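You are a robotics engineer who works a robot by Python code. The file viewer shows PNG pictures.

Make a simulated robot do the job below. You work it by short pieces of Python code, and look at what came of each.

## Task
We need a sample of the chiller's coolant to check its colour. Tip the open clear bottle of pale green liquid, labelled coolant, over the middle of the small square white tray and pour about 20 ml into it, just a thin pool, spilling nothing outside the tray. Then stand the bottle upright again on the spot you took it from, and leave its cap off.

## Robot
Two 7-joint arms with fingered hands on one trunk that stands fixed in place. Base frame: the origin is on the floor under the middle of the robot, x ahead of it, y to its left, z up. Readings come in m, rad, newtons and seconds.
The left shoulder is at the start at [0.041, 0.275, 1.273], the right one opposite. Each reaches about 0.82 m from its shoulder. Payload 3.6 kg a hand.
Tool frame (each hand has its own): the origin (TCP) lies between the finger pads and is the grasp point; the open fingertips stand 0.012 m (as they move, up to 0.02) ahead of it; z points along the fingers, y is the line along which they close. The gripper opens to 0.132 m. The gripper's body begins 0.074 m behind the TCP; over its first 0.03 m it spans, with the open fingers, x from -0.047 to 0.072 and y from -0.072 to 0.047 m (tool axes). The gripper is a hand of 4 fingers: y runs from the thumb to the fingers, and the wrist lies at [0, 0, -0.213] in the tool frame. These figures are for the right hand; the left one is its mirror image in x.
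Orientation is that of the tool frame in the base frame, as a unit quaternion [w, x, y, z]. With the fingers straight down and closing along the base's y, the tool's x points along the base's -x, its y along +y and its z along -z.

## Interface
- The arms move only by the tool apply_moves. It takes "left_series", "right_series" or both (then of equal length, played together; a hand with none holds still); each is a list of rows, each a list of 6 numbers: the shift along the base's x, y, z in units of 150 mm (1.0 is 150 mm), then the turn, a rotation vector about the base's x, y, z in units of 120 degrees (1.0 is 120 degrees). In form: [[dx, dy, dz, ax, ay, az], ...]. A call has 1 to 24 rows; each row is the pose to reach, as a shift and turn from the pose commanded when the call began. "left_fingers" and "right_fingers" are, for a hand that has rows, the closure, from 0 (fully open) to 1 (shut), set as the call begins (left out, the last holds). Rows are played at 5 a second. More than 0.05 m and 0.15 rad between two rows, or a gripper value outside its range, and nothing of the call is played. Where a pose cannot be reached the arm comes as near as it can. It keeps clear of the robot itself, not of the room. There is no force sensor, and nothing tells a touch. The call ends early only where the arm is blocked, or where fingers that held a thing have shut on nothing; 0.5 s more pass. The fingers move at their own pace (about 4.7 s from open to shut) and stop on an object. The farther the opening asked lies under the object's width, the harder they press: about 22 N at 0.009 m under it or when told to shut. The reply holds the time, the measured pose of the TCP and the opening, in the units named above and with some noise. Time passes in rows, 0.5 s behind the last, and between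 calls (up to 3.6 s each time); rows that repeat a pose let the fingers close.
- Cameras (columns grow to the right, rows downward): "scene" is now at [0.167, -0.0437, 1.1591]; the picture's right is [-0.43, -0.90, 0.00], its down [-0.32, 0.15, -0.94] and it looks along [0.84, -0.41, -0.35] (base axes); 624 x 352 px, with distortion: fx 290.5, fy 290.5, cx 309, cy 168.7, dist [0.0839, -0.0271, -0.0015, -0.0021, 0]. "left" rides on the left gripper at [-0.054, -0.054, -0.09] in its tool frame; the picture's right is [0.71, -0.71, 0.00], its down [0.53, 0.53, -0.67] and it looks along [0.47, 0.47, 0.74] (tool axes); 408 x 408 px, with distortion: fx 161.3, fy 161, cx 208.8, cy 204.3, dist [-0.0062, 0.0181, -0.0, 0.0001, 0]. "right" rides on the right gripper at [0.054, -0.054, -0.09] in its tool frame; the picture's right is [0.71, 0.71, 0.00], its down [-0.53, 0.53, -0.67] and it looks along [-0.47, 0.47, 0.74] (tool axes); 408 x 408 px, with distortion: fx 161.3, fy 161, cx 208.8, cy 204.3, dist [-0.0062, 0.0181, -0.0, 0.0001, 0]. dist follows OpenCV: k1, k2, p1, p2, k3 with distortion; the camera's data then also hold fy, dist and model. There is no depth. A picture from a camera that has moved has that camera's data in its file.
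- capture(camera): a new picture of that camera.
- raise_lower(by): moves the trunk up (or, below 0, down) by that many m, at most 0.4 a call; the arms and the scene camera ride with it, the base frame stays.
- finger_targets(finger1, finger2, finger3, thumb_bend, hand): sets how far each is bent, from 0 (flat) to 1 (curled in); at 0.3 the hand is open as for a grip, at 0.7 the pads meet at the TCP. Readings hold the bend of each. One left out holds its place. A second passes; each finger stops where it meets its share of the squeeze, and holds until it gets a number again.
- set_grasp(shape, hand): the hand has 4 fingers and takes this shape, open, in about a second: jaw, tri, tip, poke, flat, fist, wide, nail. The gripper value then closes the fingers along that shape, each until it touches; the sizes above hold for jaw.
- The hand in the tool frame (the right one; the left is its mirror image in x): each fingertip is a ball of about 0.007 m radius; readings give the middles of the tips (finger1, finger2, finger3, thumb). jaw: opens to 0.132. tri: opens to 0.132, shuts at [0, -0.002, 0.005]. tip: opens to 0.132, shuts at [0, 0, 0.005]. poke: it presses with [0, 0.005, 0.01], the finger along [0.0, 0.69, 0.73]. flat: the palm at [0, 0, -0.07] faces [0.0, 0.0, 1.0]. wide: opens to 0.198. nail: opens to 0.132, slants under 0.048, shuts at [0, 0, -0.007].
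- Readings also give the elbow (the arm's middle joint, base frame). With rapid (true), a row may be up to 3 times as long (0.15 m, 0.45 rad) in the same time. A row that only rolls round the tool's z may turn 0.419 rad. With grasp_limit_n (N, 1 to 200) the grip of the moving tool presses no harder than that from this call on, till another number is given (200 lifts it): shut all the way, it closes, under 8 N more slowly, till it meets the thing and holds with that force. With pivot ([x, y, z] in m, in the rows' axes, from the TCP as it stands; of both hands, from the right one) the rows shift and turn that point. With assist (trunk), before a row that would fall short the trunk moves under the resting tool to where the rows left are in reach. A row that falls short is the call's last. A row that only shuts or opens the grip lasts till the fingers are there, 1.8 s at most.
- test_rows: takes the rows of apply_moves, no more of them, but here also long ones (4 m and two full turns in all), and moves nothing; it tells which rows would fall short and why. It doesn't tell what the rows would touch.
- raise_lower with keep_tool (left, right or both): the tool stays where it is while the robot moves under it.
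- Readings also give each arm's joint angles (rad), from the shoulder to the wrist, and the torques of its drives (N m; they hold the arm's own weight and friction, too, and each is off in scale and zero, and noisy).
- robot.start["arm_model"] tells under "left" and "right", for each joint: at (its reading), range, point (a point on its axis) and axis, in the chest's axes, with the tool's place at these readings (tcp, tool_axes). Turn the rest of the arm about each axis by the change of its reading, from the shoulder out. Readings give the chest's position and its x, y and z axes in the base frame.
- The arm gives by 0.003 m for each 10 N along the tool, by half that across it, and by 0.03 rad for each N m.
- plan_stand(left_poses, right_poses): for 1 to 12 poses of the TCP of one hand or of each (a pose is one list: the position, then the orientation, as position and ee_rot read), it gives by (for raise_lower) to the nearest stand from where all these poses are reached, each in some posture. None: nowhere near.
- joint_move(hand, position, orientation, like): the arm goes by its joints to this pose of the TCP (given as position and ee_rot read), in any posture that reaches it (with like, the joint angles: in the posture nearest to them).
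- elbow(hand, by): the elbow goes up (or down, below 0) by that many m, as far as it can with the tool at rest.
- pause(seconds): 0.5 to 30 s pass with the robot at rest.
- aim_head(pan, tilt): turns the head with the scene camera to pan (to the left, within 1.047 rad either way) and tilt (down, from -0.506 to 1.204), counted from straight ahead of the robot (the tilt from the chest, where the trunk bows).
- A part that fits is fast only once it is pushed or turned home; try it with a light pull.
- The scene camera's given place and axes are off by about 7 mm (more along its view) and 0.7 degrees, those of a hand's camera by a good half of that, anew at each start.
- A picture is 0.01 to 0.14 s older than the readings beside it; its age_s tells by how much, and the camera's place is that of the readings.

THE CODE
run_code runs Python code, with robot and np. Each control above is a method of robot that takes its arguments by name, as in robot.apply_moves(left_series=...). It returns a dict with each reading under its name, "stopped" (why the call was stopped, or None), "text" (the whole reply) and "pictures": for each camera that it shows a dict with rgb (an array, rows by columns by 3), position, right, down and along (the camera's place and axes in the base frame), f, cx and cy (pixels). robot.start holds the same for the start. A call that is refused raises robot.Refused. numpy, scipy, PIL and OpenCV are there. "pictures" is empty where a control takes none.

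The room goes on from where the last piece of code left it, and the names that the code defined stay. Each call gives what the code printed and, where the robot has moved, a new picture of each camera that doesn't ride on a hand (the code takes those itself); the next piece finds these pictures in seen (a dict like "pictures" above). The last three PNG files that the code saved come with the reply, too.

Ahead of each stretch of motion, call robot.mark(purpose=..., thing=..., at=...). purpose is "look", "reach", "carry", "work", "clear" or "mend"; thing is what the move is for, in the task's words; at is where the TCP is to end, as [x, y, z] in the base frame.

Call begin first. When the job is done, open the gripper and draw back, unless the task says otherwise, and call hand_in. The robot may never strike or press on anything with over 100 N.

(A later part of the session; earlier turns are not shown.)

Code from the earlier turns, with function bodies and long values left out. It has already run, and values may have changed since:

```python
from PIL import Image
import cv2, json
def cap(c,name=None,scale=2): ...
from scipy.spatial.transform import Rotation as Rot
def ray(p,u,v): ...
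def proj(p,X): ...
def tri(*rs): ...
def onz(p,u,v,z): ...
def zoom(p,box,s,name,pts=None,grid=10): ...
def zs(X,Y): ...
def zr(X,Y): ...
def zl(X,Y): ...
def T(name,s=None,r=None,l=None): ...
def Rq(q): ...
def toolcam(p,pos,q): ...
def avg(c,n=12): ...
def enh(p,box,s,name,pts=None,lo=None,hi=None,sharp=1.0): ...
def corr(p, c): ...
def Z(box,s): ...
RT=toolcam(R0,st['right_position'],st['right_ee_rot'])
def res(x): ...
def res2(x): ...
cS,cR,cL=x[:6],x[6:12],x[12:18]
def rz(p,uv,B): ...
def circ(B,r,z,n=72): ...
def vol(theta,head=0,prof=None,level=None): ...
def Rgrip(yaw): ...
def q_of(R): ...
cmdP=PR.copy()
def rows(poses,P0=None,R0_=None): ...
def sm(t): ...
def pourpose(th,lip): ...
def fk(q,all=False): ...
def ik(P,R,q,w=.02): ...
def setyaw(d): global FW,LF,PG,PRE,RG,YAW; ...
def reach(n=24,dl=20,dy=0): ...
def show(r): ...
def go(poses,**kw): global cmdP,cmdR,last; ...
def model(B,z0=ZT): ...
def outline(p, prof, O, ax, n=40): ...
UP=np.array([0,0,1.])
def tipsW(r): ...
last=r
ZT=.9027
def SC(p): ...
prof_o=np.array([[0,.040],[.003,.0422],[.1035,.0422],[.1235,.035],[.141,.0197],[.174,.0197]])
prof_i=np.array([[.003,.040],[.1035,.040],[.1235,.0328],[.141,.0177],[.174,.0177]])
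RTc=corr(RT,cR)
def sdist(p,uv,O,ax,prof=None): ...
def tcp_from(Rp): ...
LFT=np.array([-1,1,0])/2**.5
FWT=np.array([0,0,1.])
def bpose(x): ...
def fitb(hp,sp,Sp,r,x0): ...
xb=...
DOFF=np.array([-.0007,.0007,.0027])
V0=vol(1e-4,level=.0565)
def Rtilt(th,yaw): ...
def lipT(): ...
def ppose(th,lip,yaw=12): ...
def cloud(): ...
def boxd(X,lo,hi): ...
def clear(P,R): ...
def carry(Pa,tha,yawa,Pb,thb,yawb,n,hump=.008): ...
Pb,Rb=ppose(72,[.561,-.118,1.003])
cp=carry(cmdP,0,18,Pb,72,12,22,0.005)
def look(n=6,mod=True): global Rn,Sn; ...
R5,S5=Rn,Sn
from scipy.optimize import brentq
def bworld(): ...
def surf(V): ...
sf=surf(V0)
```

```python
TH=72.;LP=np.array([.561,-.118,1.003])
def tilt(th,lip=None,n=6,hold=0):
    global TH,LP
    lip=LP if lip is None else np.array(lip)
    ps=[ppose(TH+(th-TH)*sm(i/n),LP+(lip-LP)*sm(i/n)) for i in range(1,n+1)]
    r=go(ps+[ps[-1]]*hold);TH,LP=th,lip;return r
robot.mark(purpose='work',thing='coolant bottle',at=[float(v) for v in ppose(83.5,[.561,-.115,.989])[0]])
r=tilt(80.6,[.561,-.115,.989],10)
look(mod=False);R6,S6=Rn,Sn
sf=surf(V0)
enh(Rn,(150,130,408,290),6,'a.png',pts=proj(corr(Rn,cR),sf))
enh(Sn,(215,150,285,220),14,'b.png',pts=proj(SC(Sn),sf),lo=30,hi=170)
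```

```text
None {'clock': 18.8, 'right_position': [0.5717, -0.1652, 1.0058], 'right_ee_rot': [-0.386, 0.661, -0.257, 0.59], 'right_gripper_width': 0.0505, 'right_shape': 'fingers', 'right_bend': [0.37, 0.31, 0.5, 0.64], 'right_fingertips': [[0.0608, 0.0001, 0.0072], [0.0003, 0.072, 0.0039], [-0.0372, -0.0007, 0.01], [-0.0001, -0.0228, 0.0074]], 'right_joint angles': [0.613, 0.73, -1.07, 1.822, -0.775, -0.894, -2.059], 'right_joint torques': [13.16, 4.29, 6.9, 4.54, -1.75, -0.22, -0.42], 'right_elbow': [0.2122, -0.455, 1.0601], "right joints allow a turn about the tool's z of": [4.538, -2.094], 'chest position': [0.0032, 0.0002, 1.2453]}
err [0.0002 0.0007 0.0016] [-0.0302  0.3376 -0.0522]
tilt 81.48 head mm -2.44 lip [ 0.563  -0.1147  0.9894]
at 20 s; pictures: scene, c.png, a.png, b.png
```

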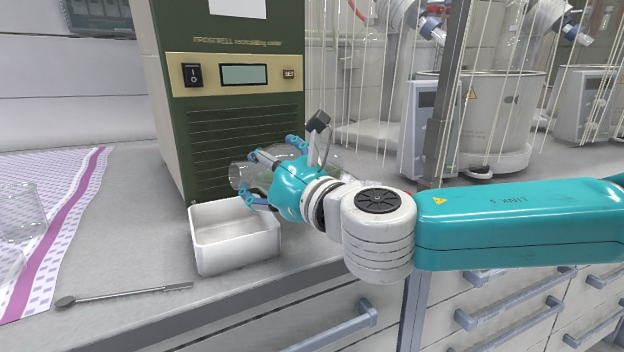

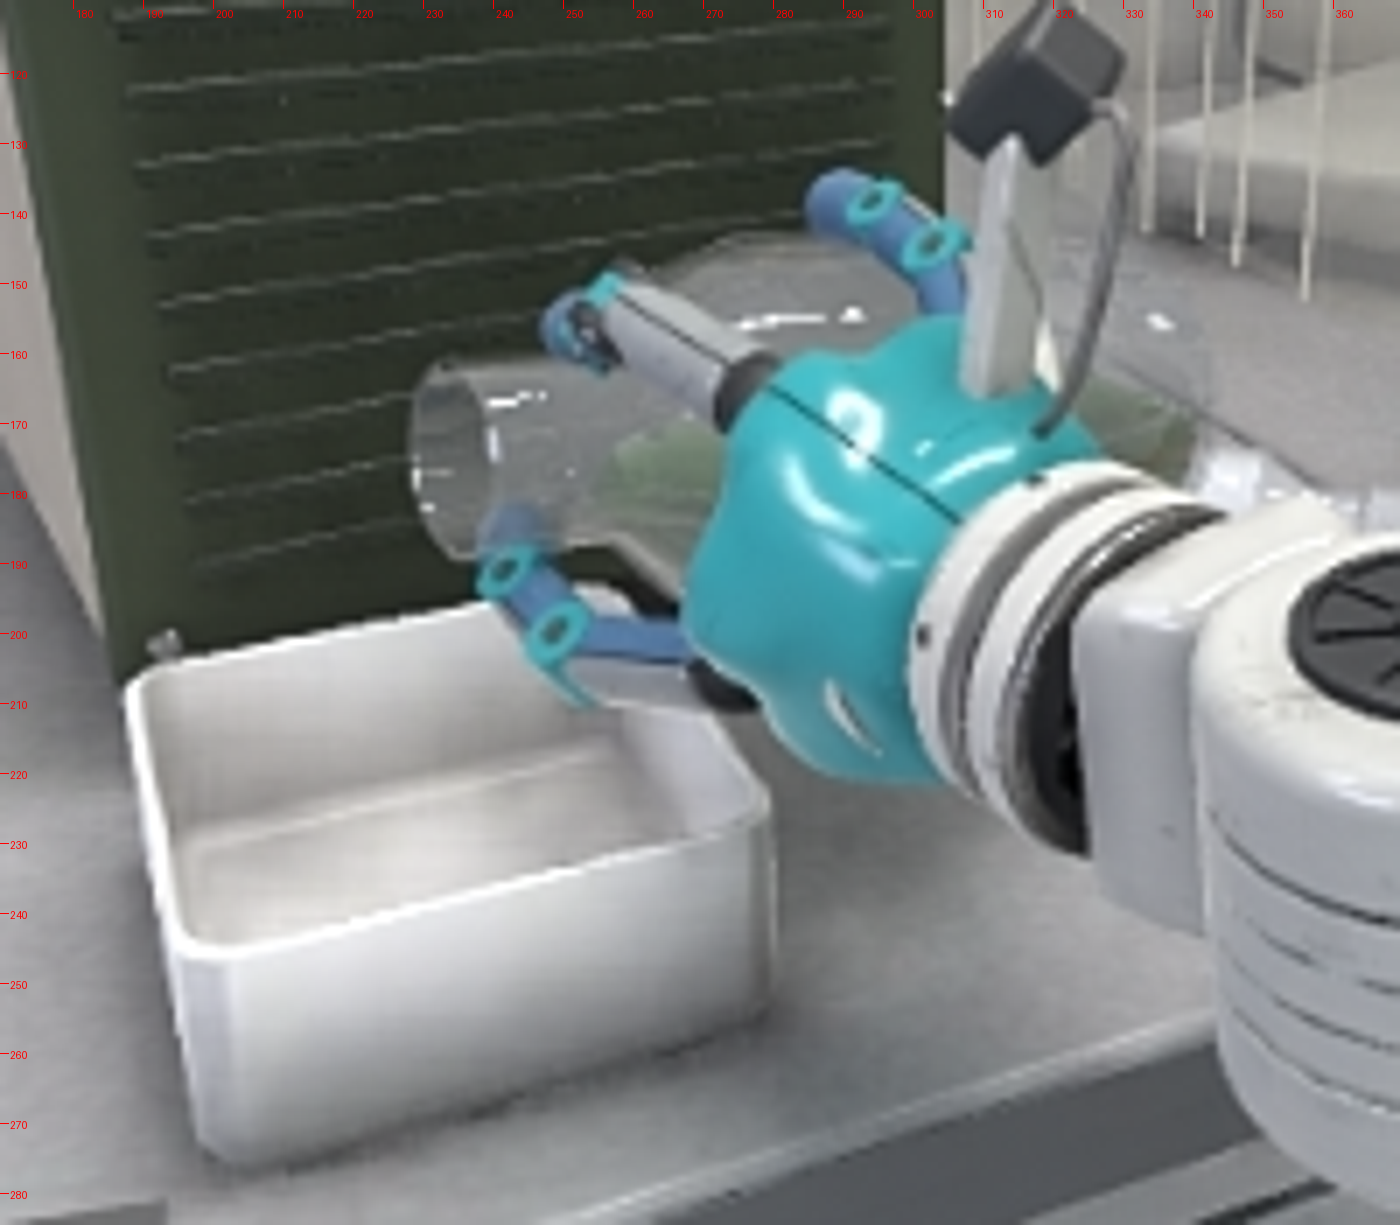

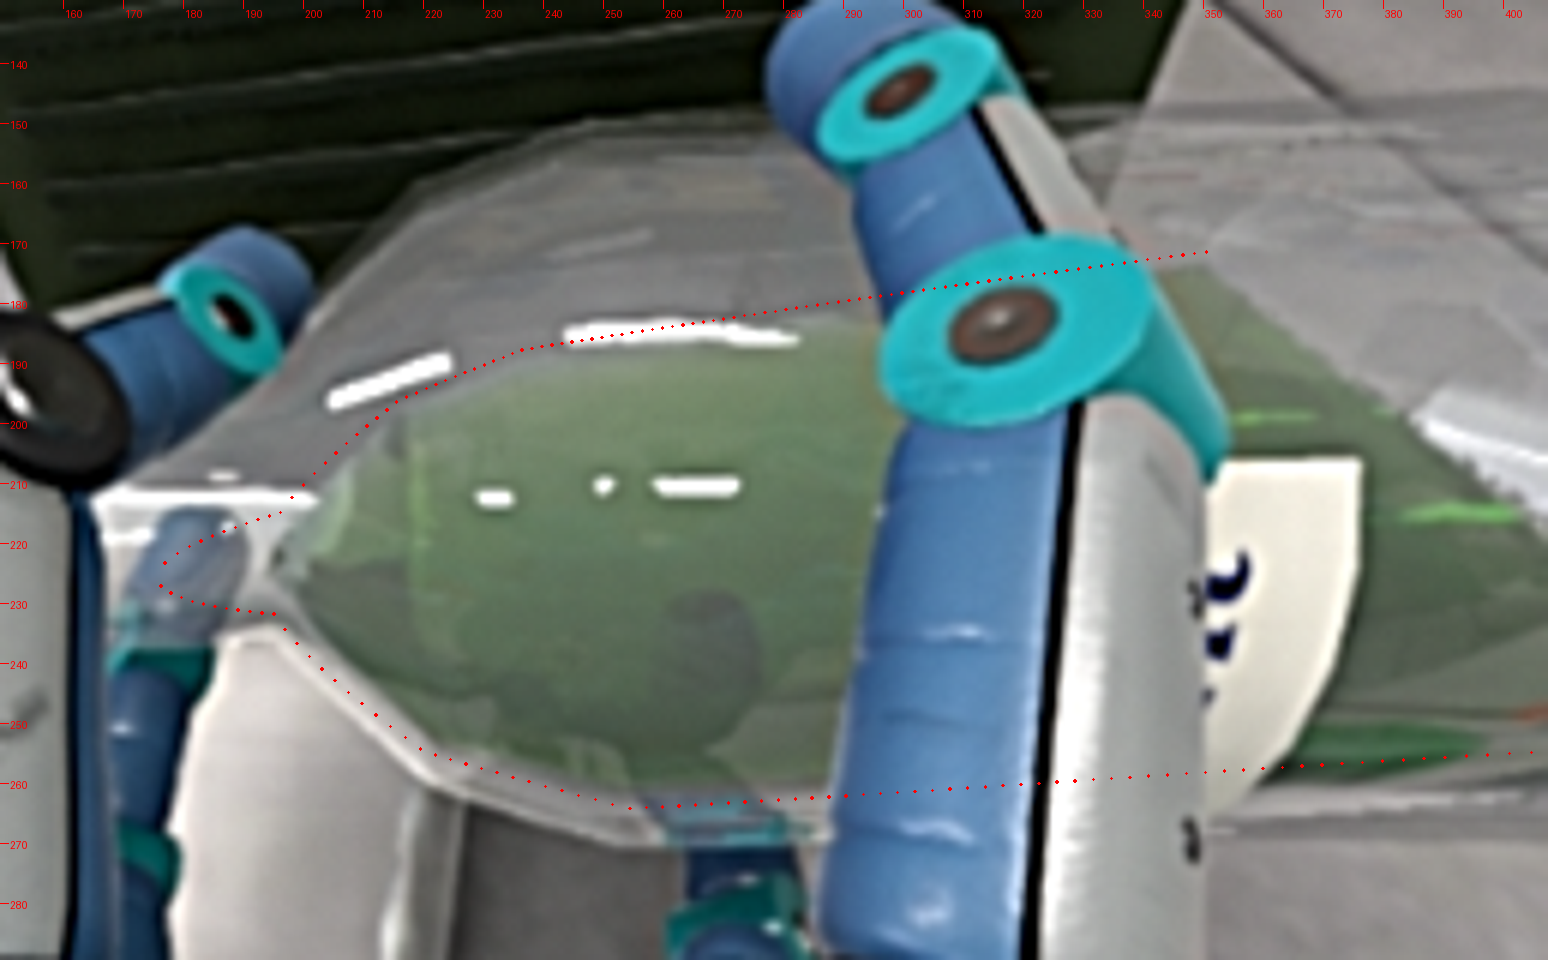

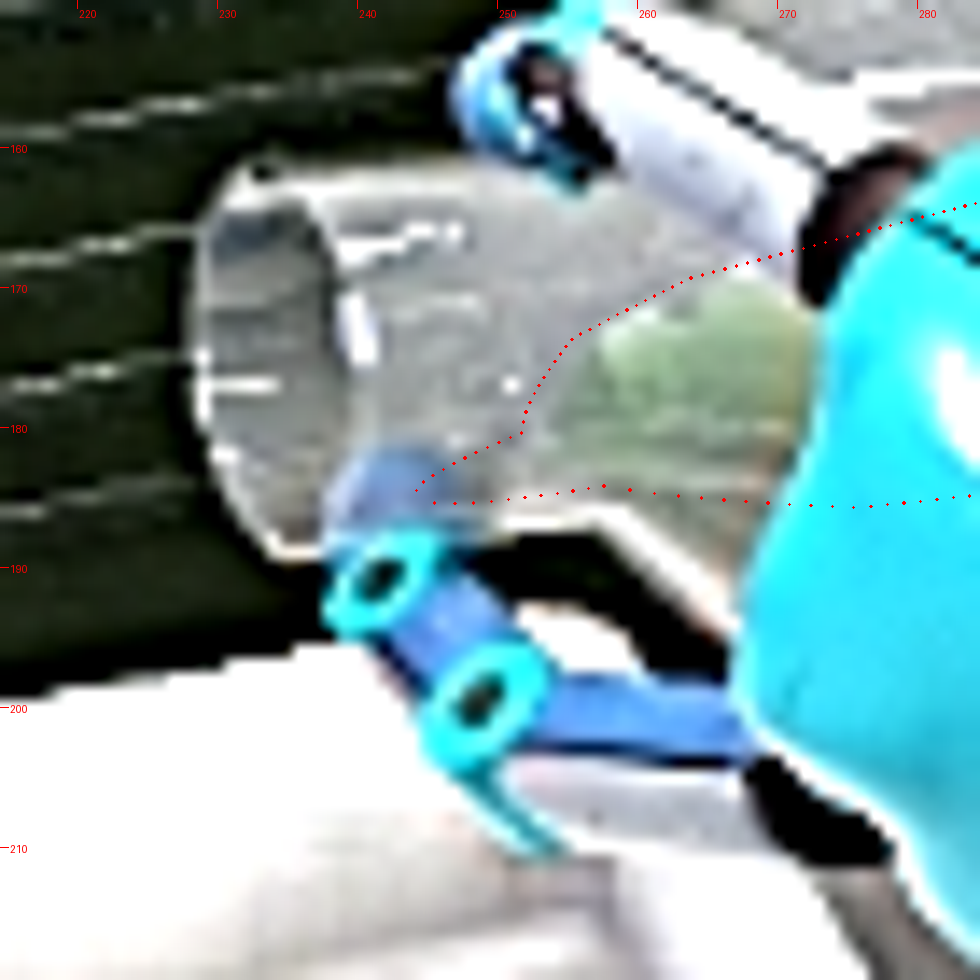

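```python
def view(V=V0):
    look(mod=False);sf=surf(V)
    enh(Rn,(150,130,408,290),6,'a.png',pts=proj(corr(Rn,cR),sf))
    enh(Sn,(215,150,285,220),14,'b.png',lo=30,hi=200)
r=tilt(82.2,n=4);print(list(r['pictures']))
view(V0-20);R7,S7=Rn,Sn
```

```text
None {'clock': 20.7, 'right_position': [0.5694, -0.1643, 1.0091], 'right_ee_rot': [-0.377, 0.665, -0.248, 0.595], 'right_gripper_width': 0.0505, 'right_shape': 'fingers', 'right_bend': [0.37, 0.31, 0.5, 0.64], 'right_fingertips': [[0.0608, 0.0001, 0.0072], [0.0003, 0.072, 0.0039], [-0.0372, -0.0007, 0.01], [-0.0001, -0.0228, 0.0074]], 'right_joint angles': [0.62, 0.737, -1.077, 1.834, -0.761, -0.906, -2.093], 'right_joint torques': [13.18, 4.41, 6.81, 4.76, -1.77, -0.21, -0.43], 'right_elbow': [0.2137, -0.4535, 1.0608], "right joints allow a turn about the tool's z of": [4.363, -1.92], 'chest position': [0.0032, 0.0002, 1.2454]}
err [-0.002   0.0011  0.0035] [-0.0791  0.4269 -0.0933]
[]
tilt 83.09 head mm -1.39 lip [ 0.5626 -0.1151  0.9898]
at 21 s; pictures: scene, c.png, a.png, b.png
```

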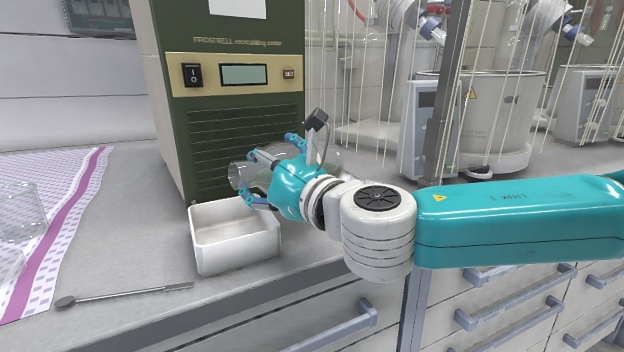

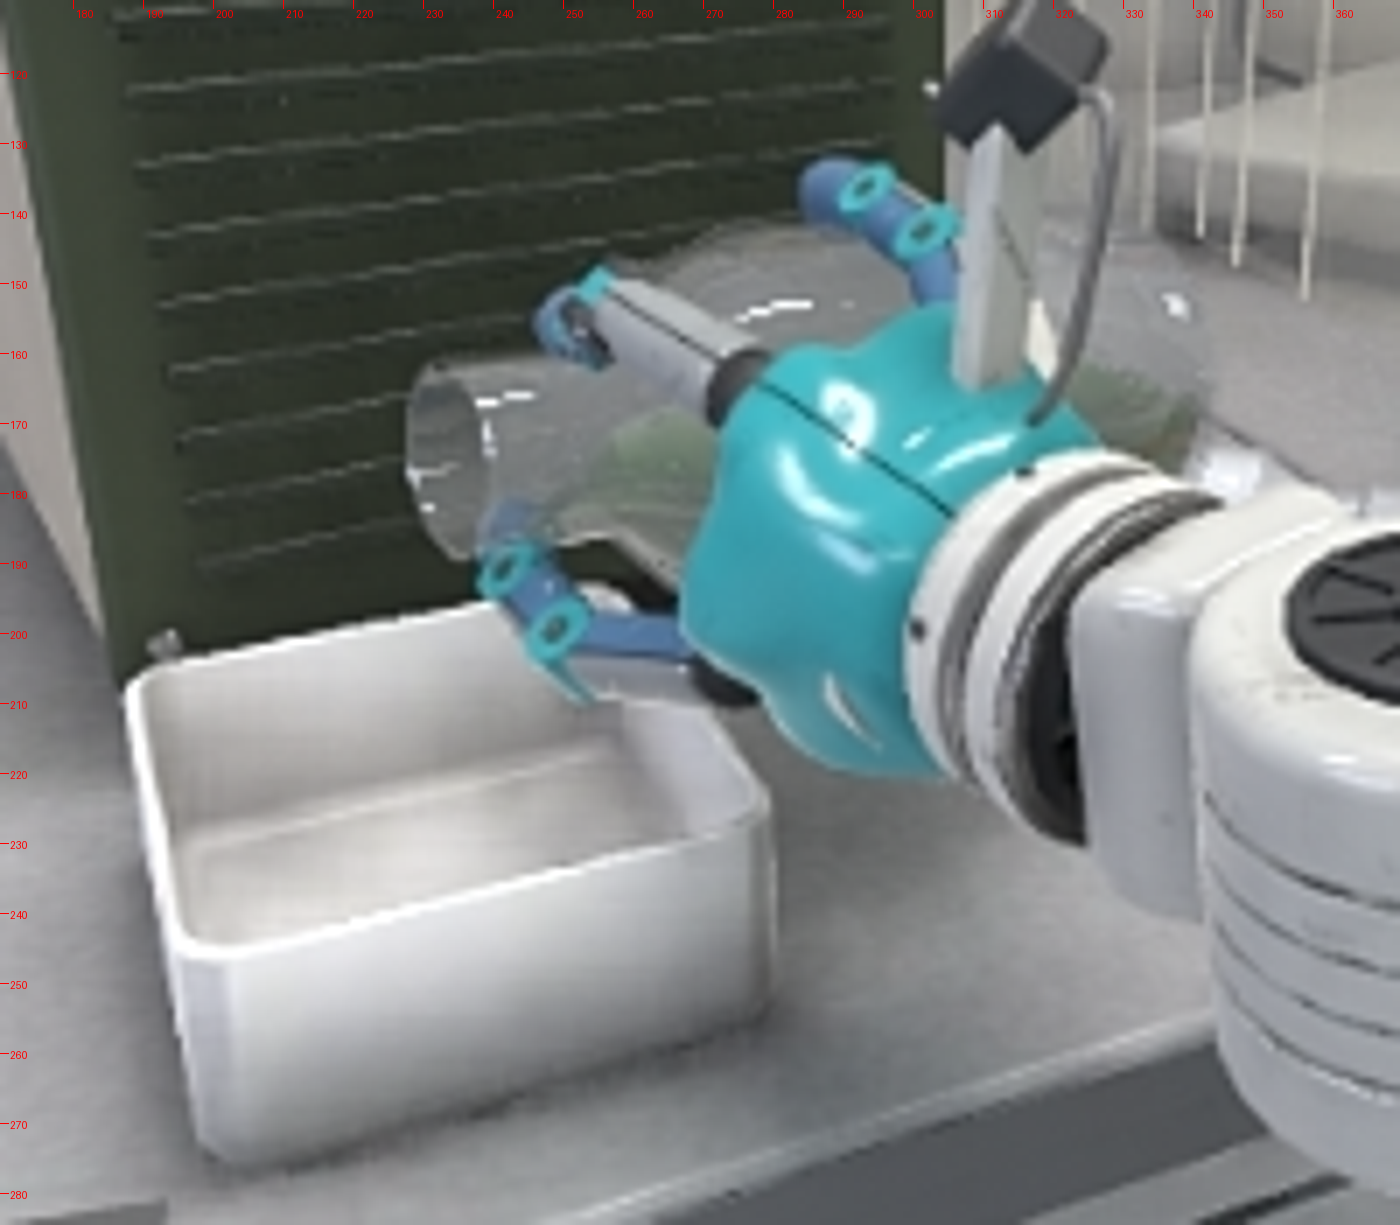

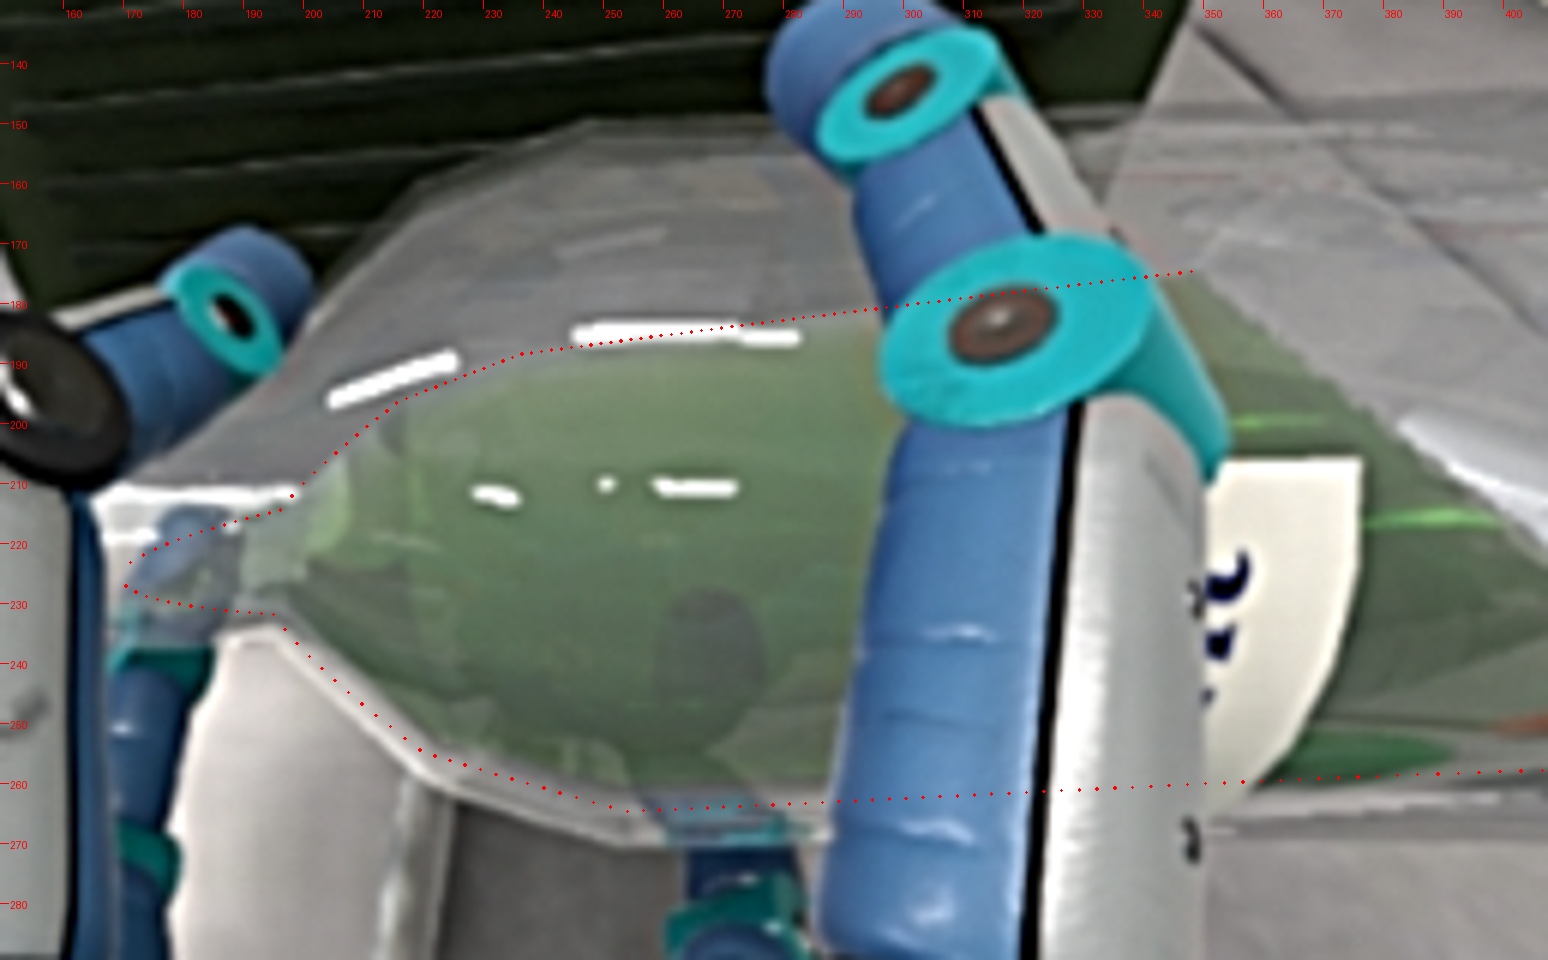

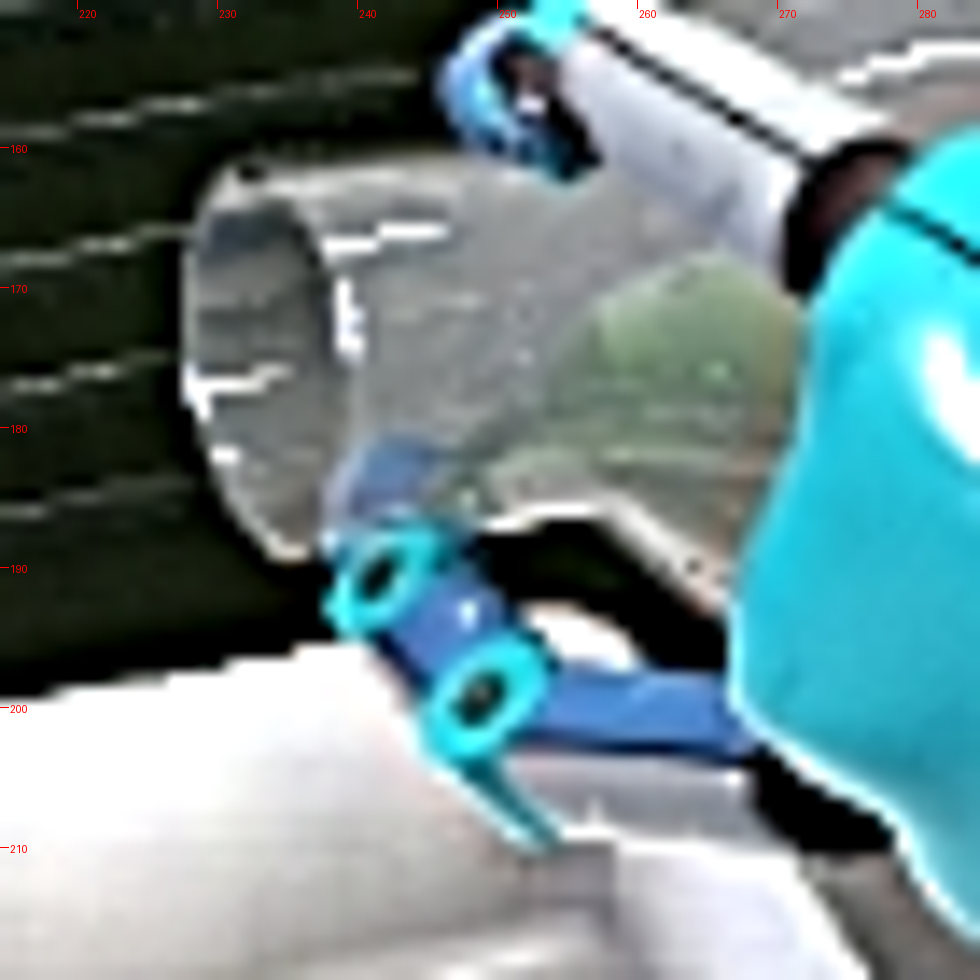

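```python
r=tilt(84.0,n=4)
seq=[robot.capture(camera='scene')['pictures']['scene']]
view(V0-23);R8,S8=Rn,Sn
zoom(seq[0],(180,150,300,280),7,'b.png')
```

```text
None {'clock': 22.3, 'right_position': [0.5707, -0.166, 1.0095], 'right_ee_rot': [-0.369, 0.667, -0.24, 0.601], 'right_gripper_width': 0.0505, 'right_shape': 'fingers', 'right_bend': [0.37, 0.31, 0.5, 0.64], 'right_fingertips': [[0.0608, 0.0001, 0.0072], [0.0003, 0.072, 0.0039], [-0.0372, -0.0007, 0.01], [-0.0001, -0.0228, 0.0074]], 'right_joint angles': [0.627, 0.738, -1.084, 1.834, -0.768, -0.911, -2.112], 'right_joint torques': [12.47, 4.39, 7.43, 4.76, -1.81, -0.2, -0.41], 'right_elbow': [0.2123, -0.4521, 1.0604], "right joints allow a turn about the tool's z of": [4.363, -1.92], 'chest position': [0.0032, 0.0001, 1.2453]}
err [-0.0005 -0.0012  0.0023] [ 0.271   0.3572 -0.2417]
tilt 84.64 head mm 1.15 lip [ 0.5619 -0.1154  0.989 ]
at 30 s; pictures: scene, c.png, a.png, b.png
```

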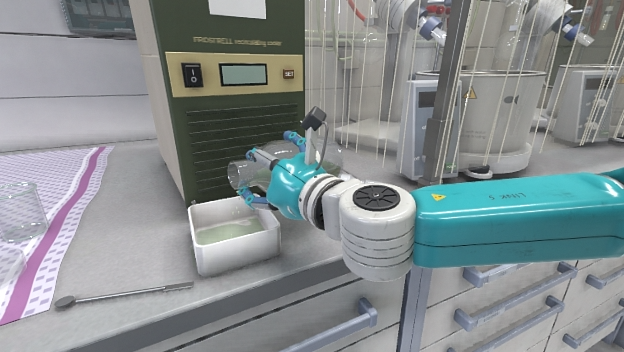

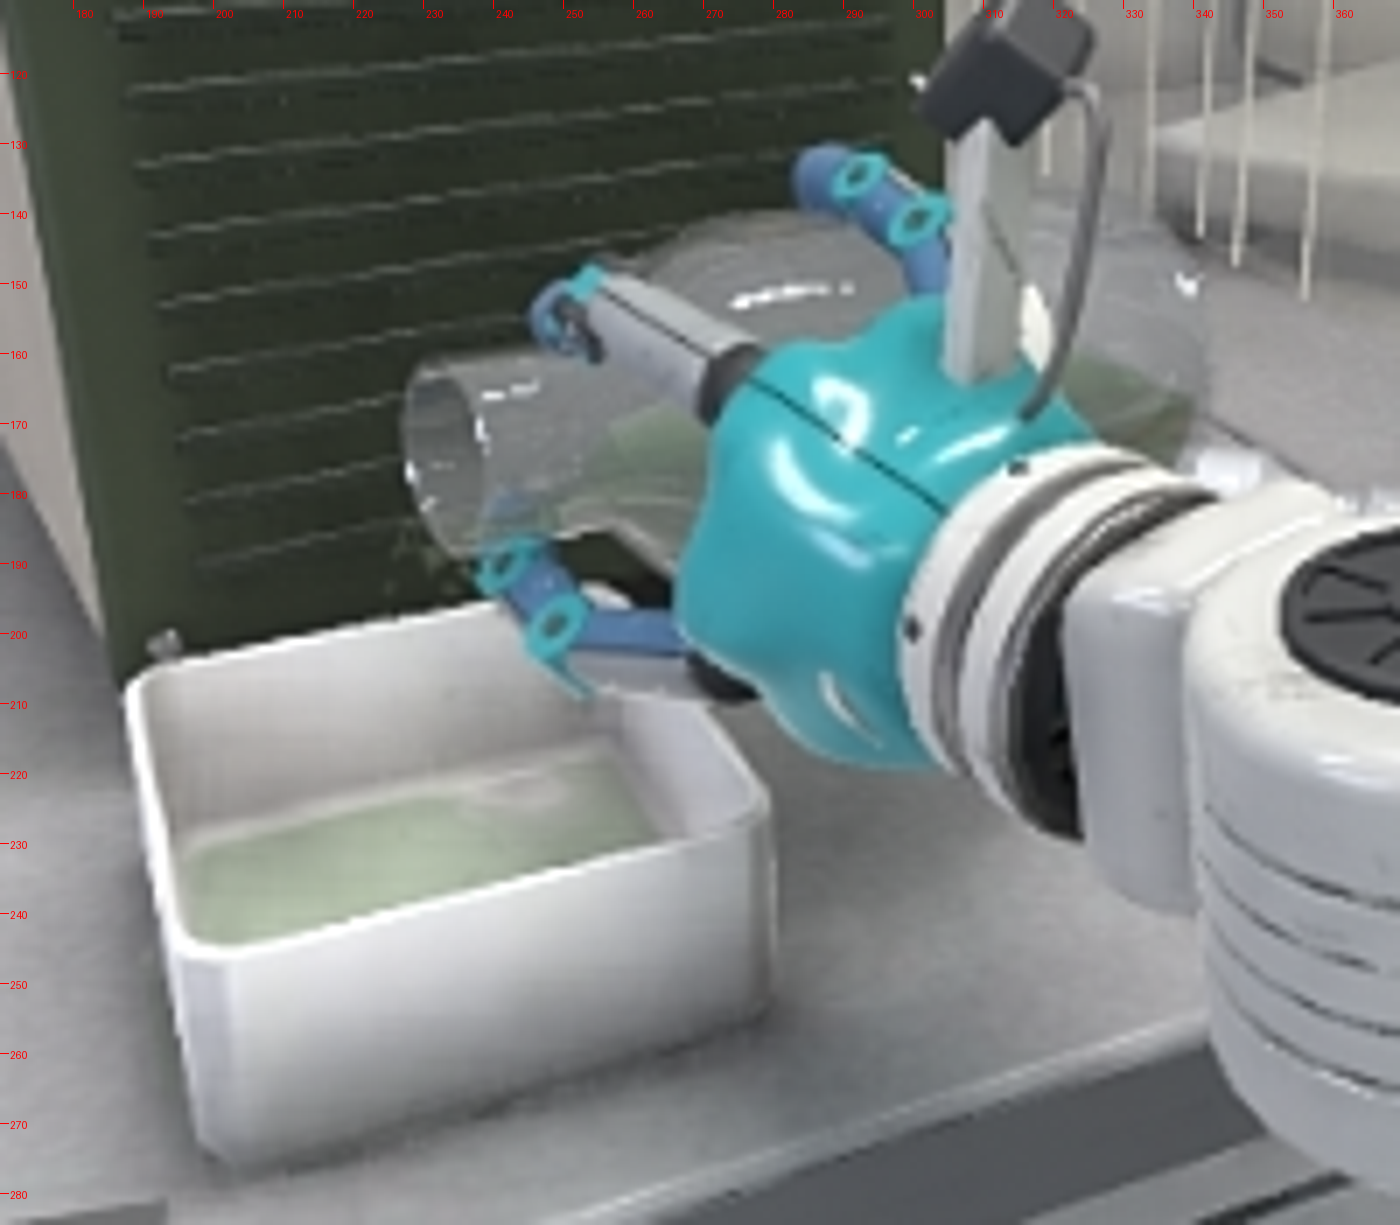

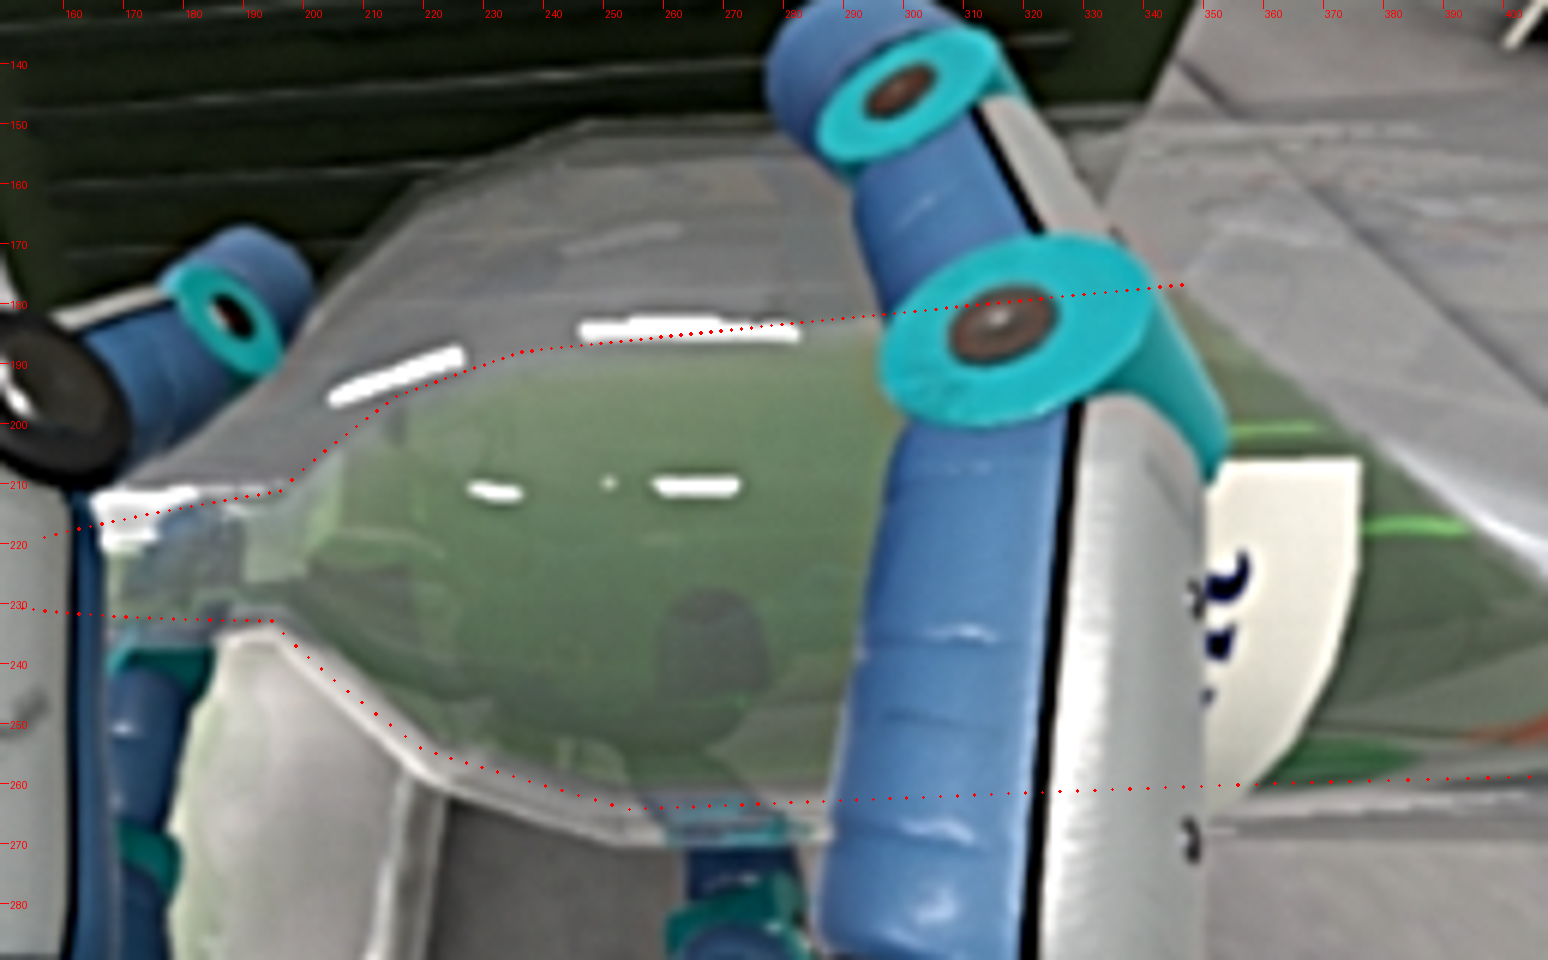

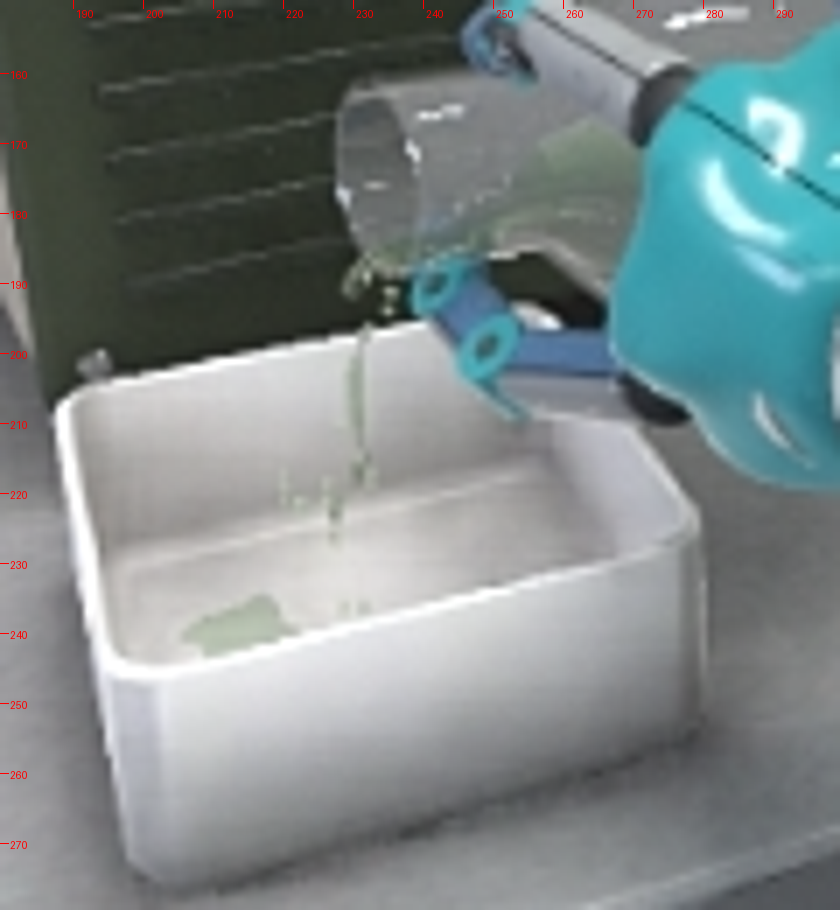

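```python
zoom(seen['scene'],(180,150,300,280),7,'b.png')
Rn=avg('right',4);Sn=avg('scene',2);R9,S9=Rn,Sn
zoom(Sn,(180,150,300,280),7,'c.png')
def green(p):
    f=p['f32'];return (f[...,1]-.5*(f[...,0]+f[...,2]))/(f.mean(2)+5)
ims=[]
for p in (R6,R7,R8,R9):
    g=green(p)[160:320,160:408];ims.append(cv2.resize(np.clip(g/.2*255+20,0,255).astype(np.uint8),None,fx=4,fy=4,interpolation=cv2.INTER_CUBIC))
Image.fromarray(np.vstack([np.hstack(ims[:2]),np.hstack(ims[2:])])).save('a.png')
surf(V0-23);print(Rn['reads'].keys())
```

```text
tilt 84.65 head mm 1.16 lip [ 0.5619 -0.1154  0.989 ]
dict_keys(['stopped', 'text', 'taken', 'pictures'])
at 36 s; pictures: b.png, c.png, a.png
```

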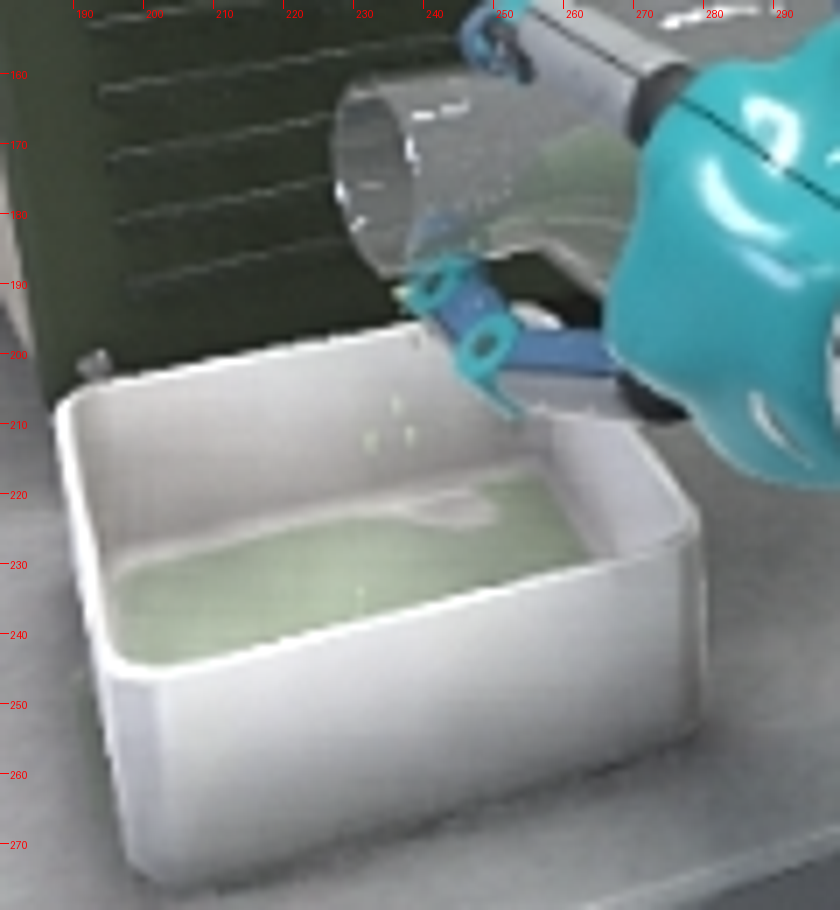

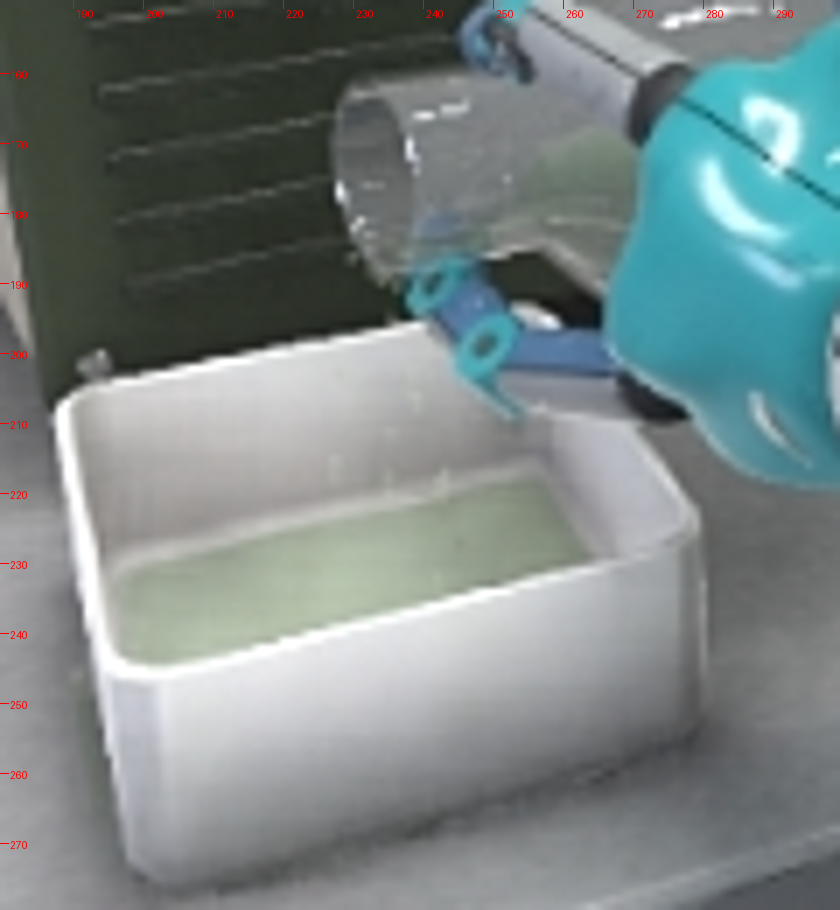

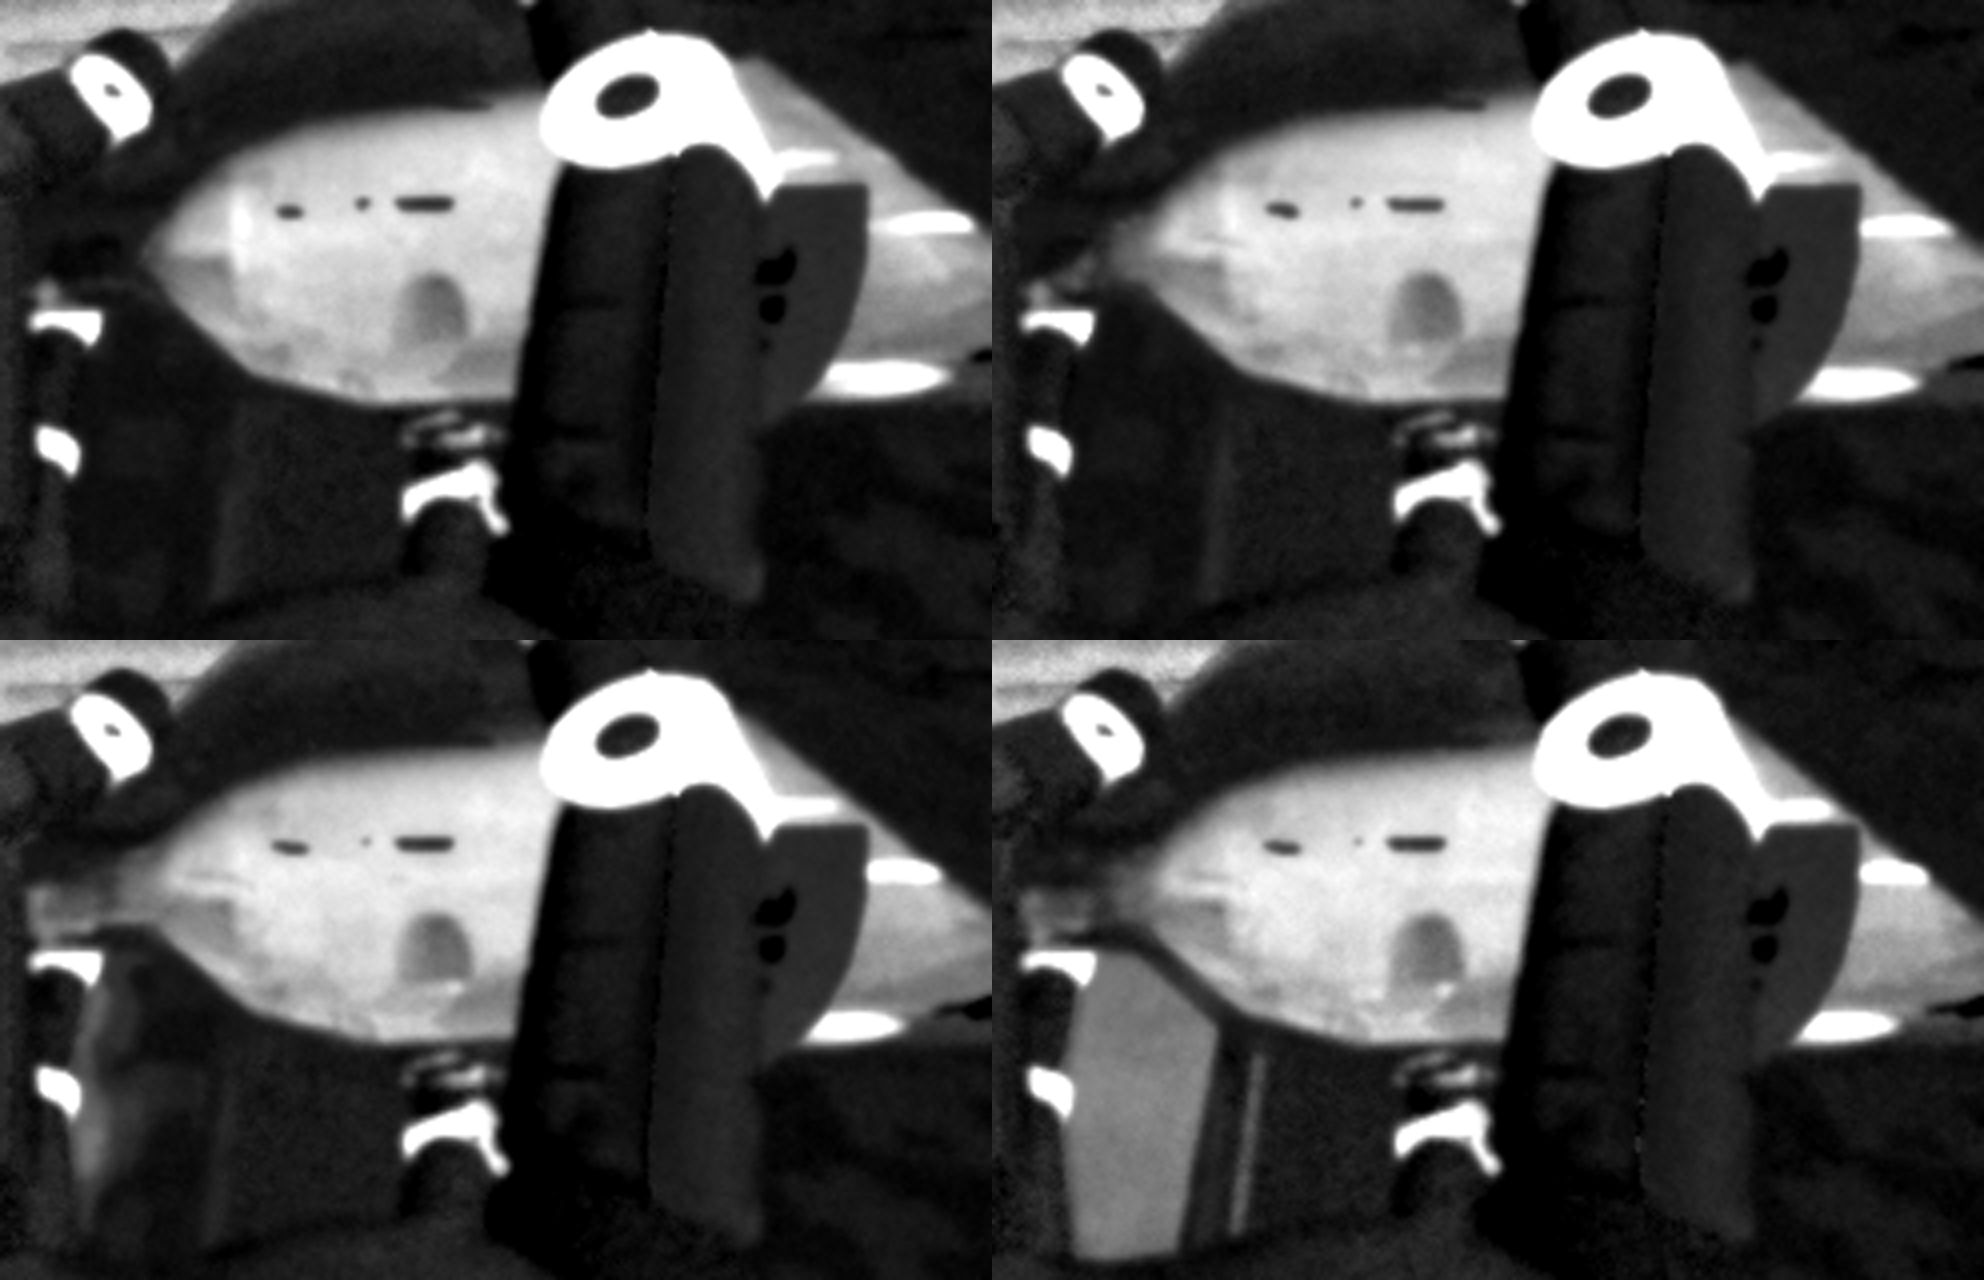

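```python
def measV(p,verbose=True):
    R=tcp_from(p);O,ax=bpose(xb);up=R.inv().apply(UP);th=np.arccos(up@ax);e1=up-ax*(up@ax);e1/=np.linalg.norm(e1)
    g=cv2.GaussianBlur(green(p),(0,0),.6);A=[]
    for u in range(362,405):
        c=g[:,u];bg=np.median(c[152:162]);v=162+np.argmax(c[162:245]>bg+.045)
        bg=np.median(c[v-8:v-4]);fg=np.median(c[v+2:v+6])
        if fg>.19: continue
        t=(bg+fg)/2;k=v-4+np.argmax(c[v-4:v+5]>t);vv=k-1+(t-c[k-1])/(c[k]-c[k-1])
        o,d=ray(RTc,u,vv);X=o+d*((O+.003*ax-o)@ax)/(d@ax);A.append((X-O)@e1)
    a=np.median(A);lv=.003*np.cos(th)+a*np.sin(th);V=vol(th,level=lv)
    if verbose: print('th %.2f a %.2f sd %.2f n %d V %.1f head %.2f'%(np.degrees(th),a*1e3,np.std(A)*1e3,len(A),V,(lv-(.174*np.cos(th)-.0177*np.sin(th)))*1000))
    return V
for p in (R5,R6,R7,R8,R9): measV(p)
R10=avg('right',2);measV(R10)
S10=avg('scene',1);zoom(S10,(180,150,300,280),7,'c.png')
```

```text
th 72.70 a 14.37 sd 1.43 n 43 V 258.3 head -20.23
th 81.48 a 3.19 sd 0.34 n 38 V 246.2 head -4.66
th 83.09 a 1.29 sd 0.35 n 41 V 245.4 head -1.73
th 84.64 a -1.50 sd 0.35 n 37 V 235.5 head 0.16
th 84.65 a -2.72 sd 0.60 n 31 V 222.9 head -1.02
th 84.65 a -2.98 sd 0.56 n 36 V 220.3 head -1.28
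at 38 s; pictures: c.png
```

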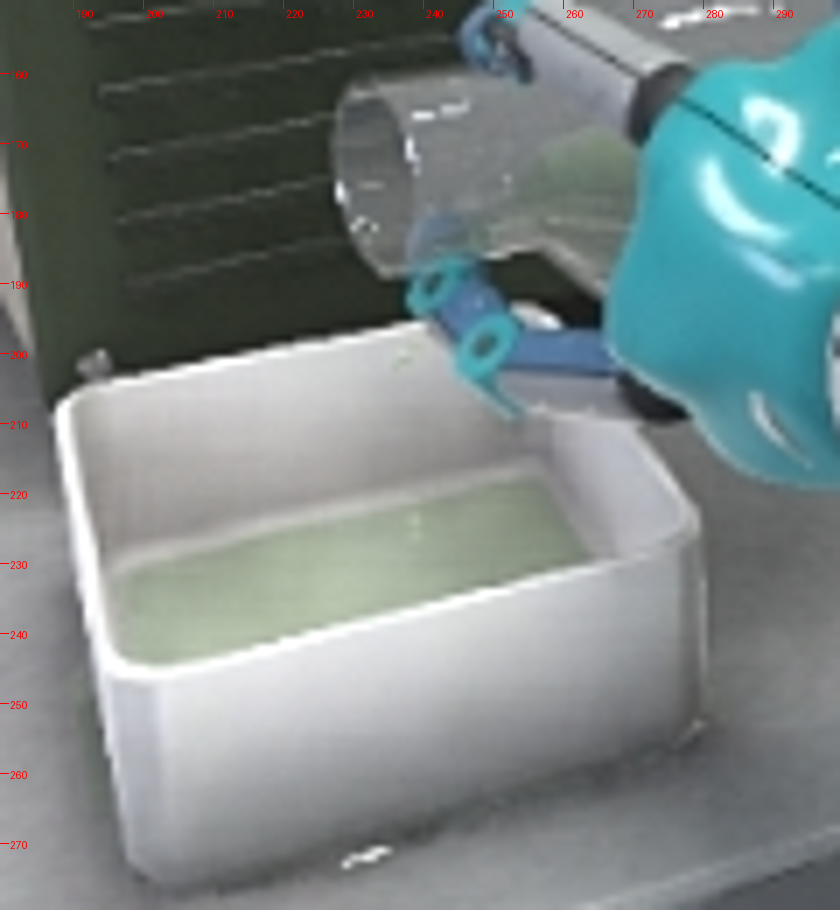

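```python
robot.mark(purpose='work',thing='coolant bottle',at=[float(v) for v in ppose(72,[.561,-.115,1.003])[0]])
r=tilt(72,[.561,-.115,1.003],7)
R11=avg('right',6);S11=avg('scene',8);measV(R11);measV(R5)
zoom(S11,(150,180,330,310),8,'c.png')
zoom(S5,(150,180,330,310),8,'b.png')
d=np.clip((S11['f32']-S5['f32'])*6+128,0,255).astype(np.uint8)
zoom(dict(rgb=d),(100,150,400,352),5,'a.png')
```

```text
None {'clock': 40.2, 'right_position': [0.5717, -0.1689, 1.0121], 'right_ee_rot': [-0.43, 0.639, -0.306, 0.56], 'right_gripper_width': 0.0505, 'right_shape': 'fingers', 'right_bend': [0.37, 0.31, 0.5, 0.64], 'right_fingertips': [[0.0608, 0.0001, 0.0072], [0.0003, 0.072, 0.0039], [-0.0372, -0.0007, 0.01], [-0.0001, -0.0228, 0.0074]], 'right_joint angles': [0.583, 0.724, -1.018, 1.838, -0.761, -0.866, -1.957], 'right_joint torques': [12.87, 3.16, 7.32, 4.76, -1.94, 0.04, -0.37], 'right_elbow': [0.2046, -0.4528, 1.0543], "right joints allow a turn about the tool's z of": [4.189, -2.094], 'chest position': [0.0031, 0.0002, 1.2453]}
err [-0.0002 -0.0009  0.0017] [ 0.0642  0.216  -0.0696]
th 72.80 a 12.60 sd 0.69 n 43 V 243.0 head -21.62
th 72.70 a 14.37 sd 1.43 n 43 V 258.3 head -20.23
at 40 s; pictures: scene, c.png, b.png, a.png
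```

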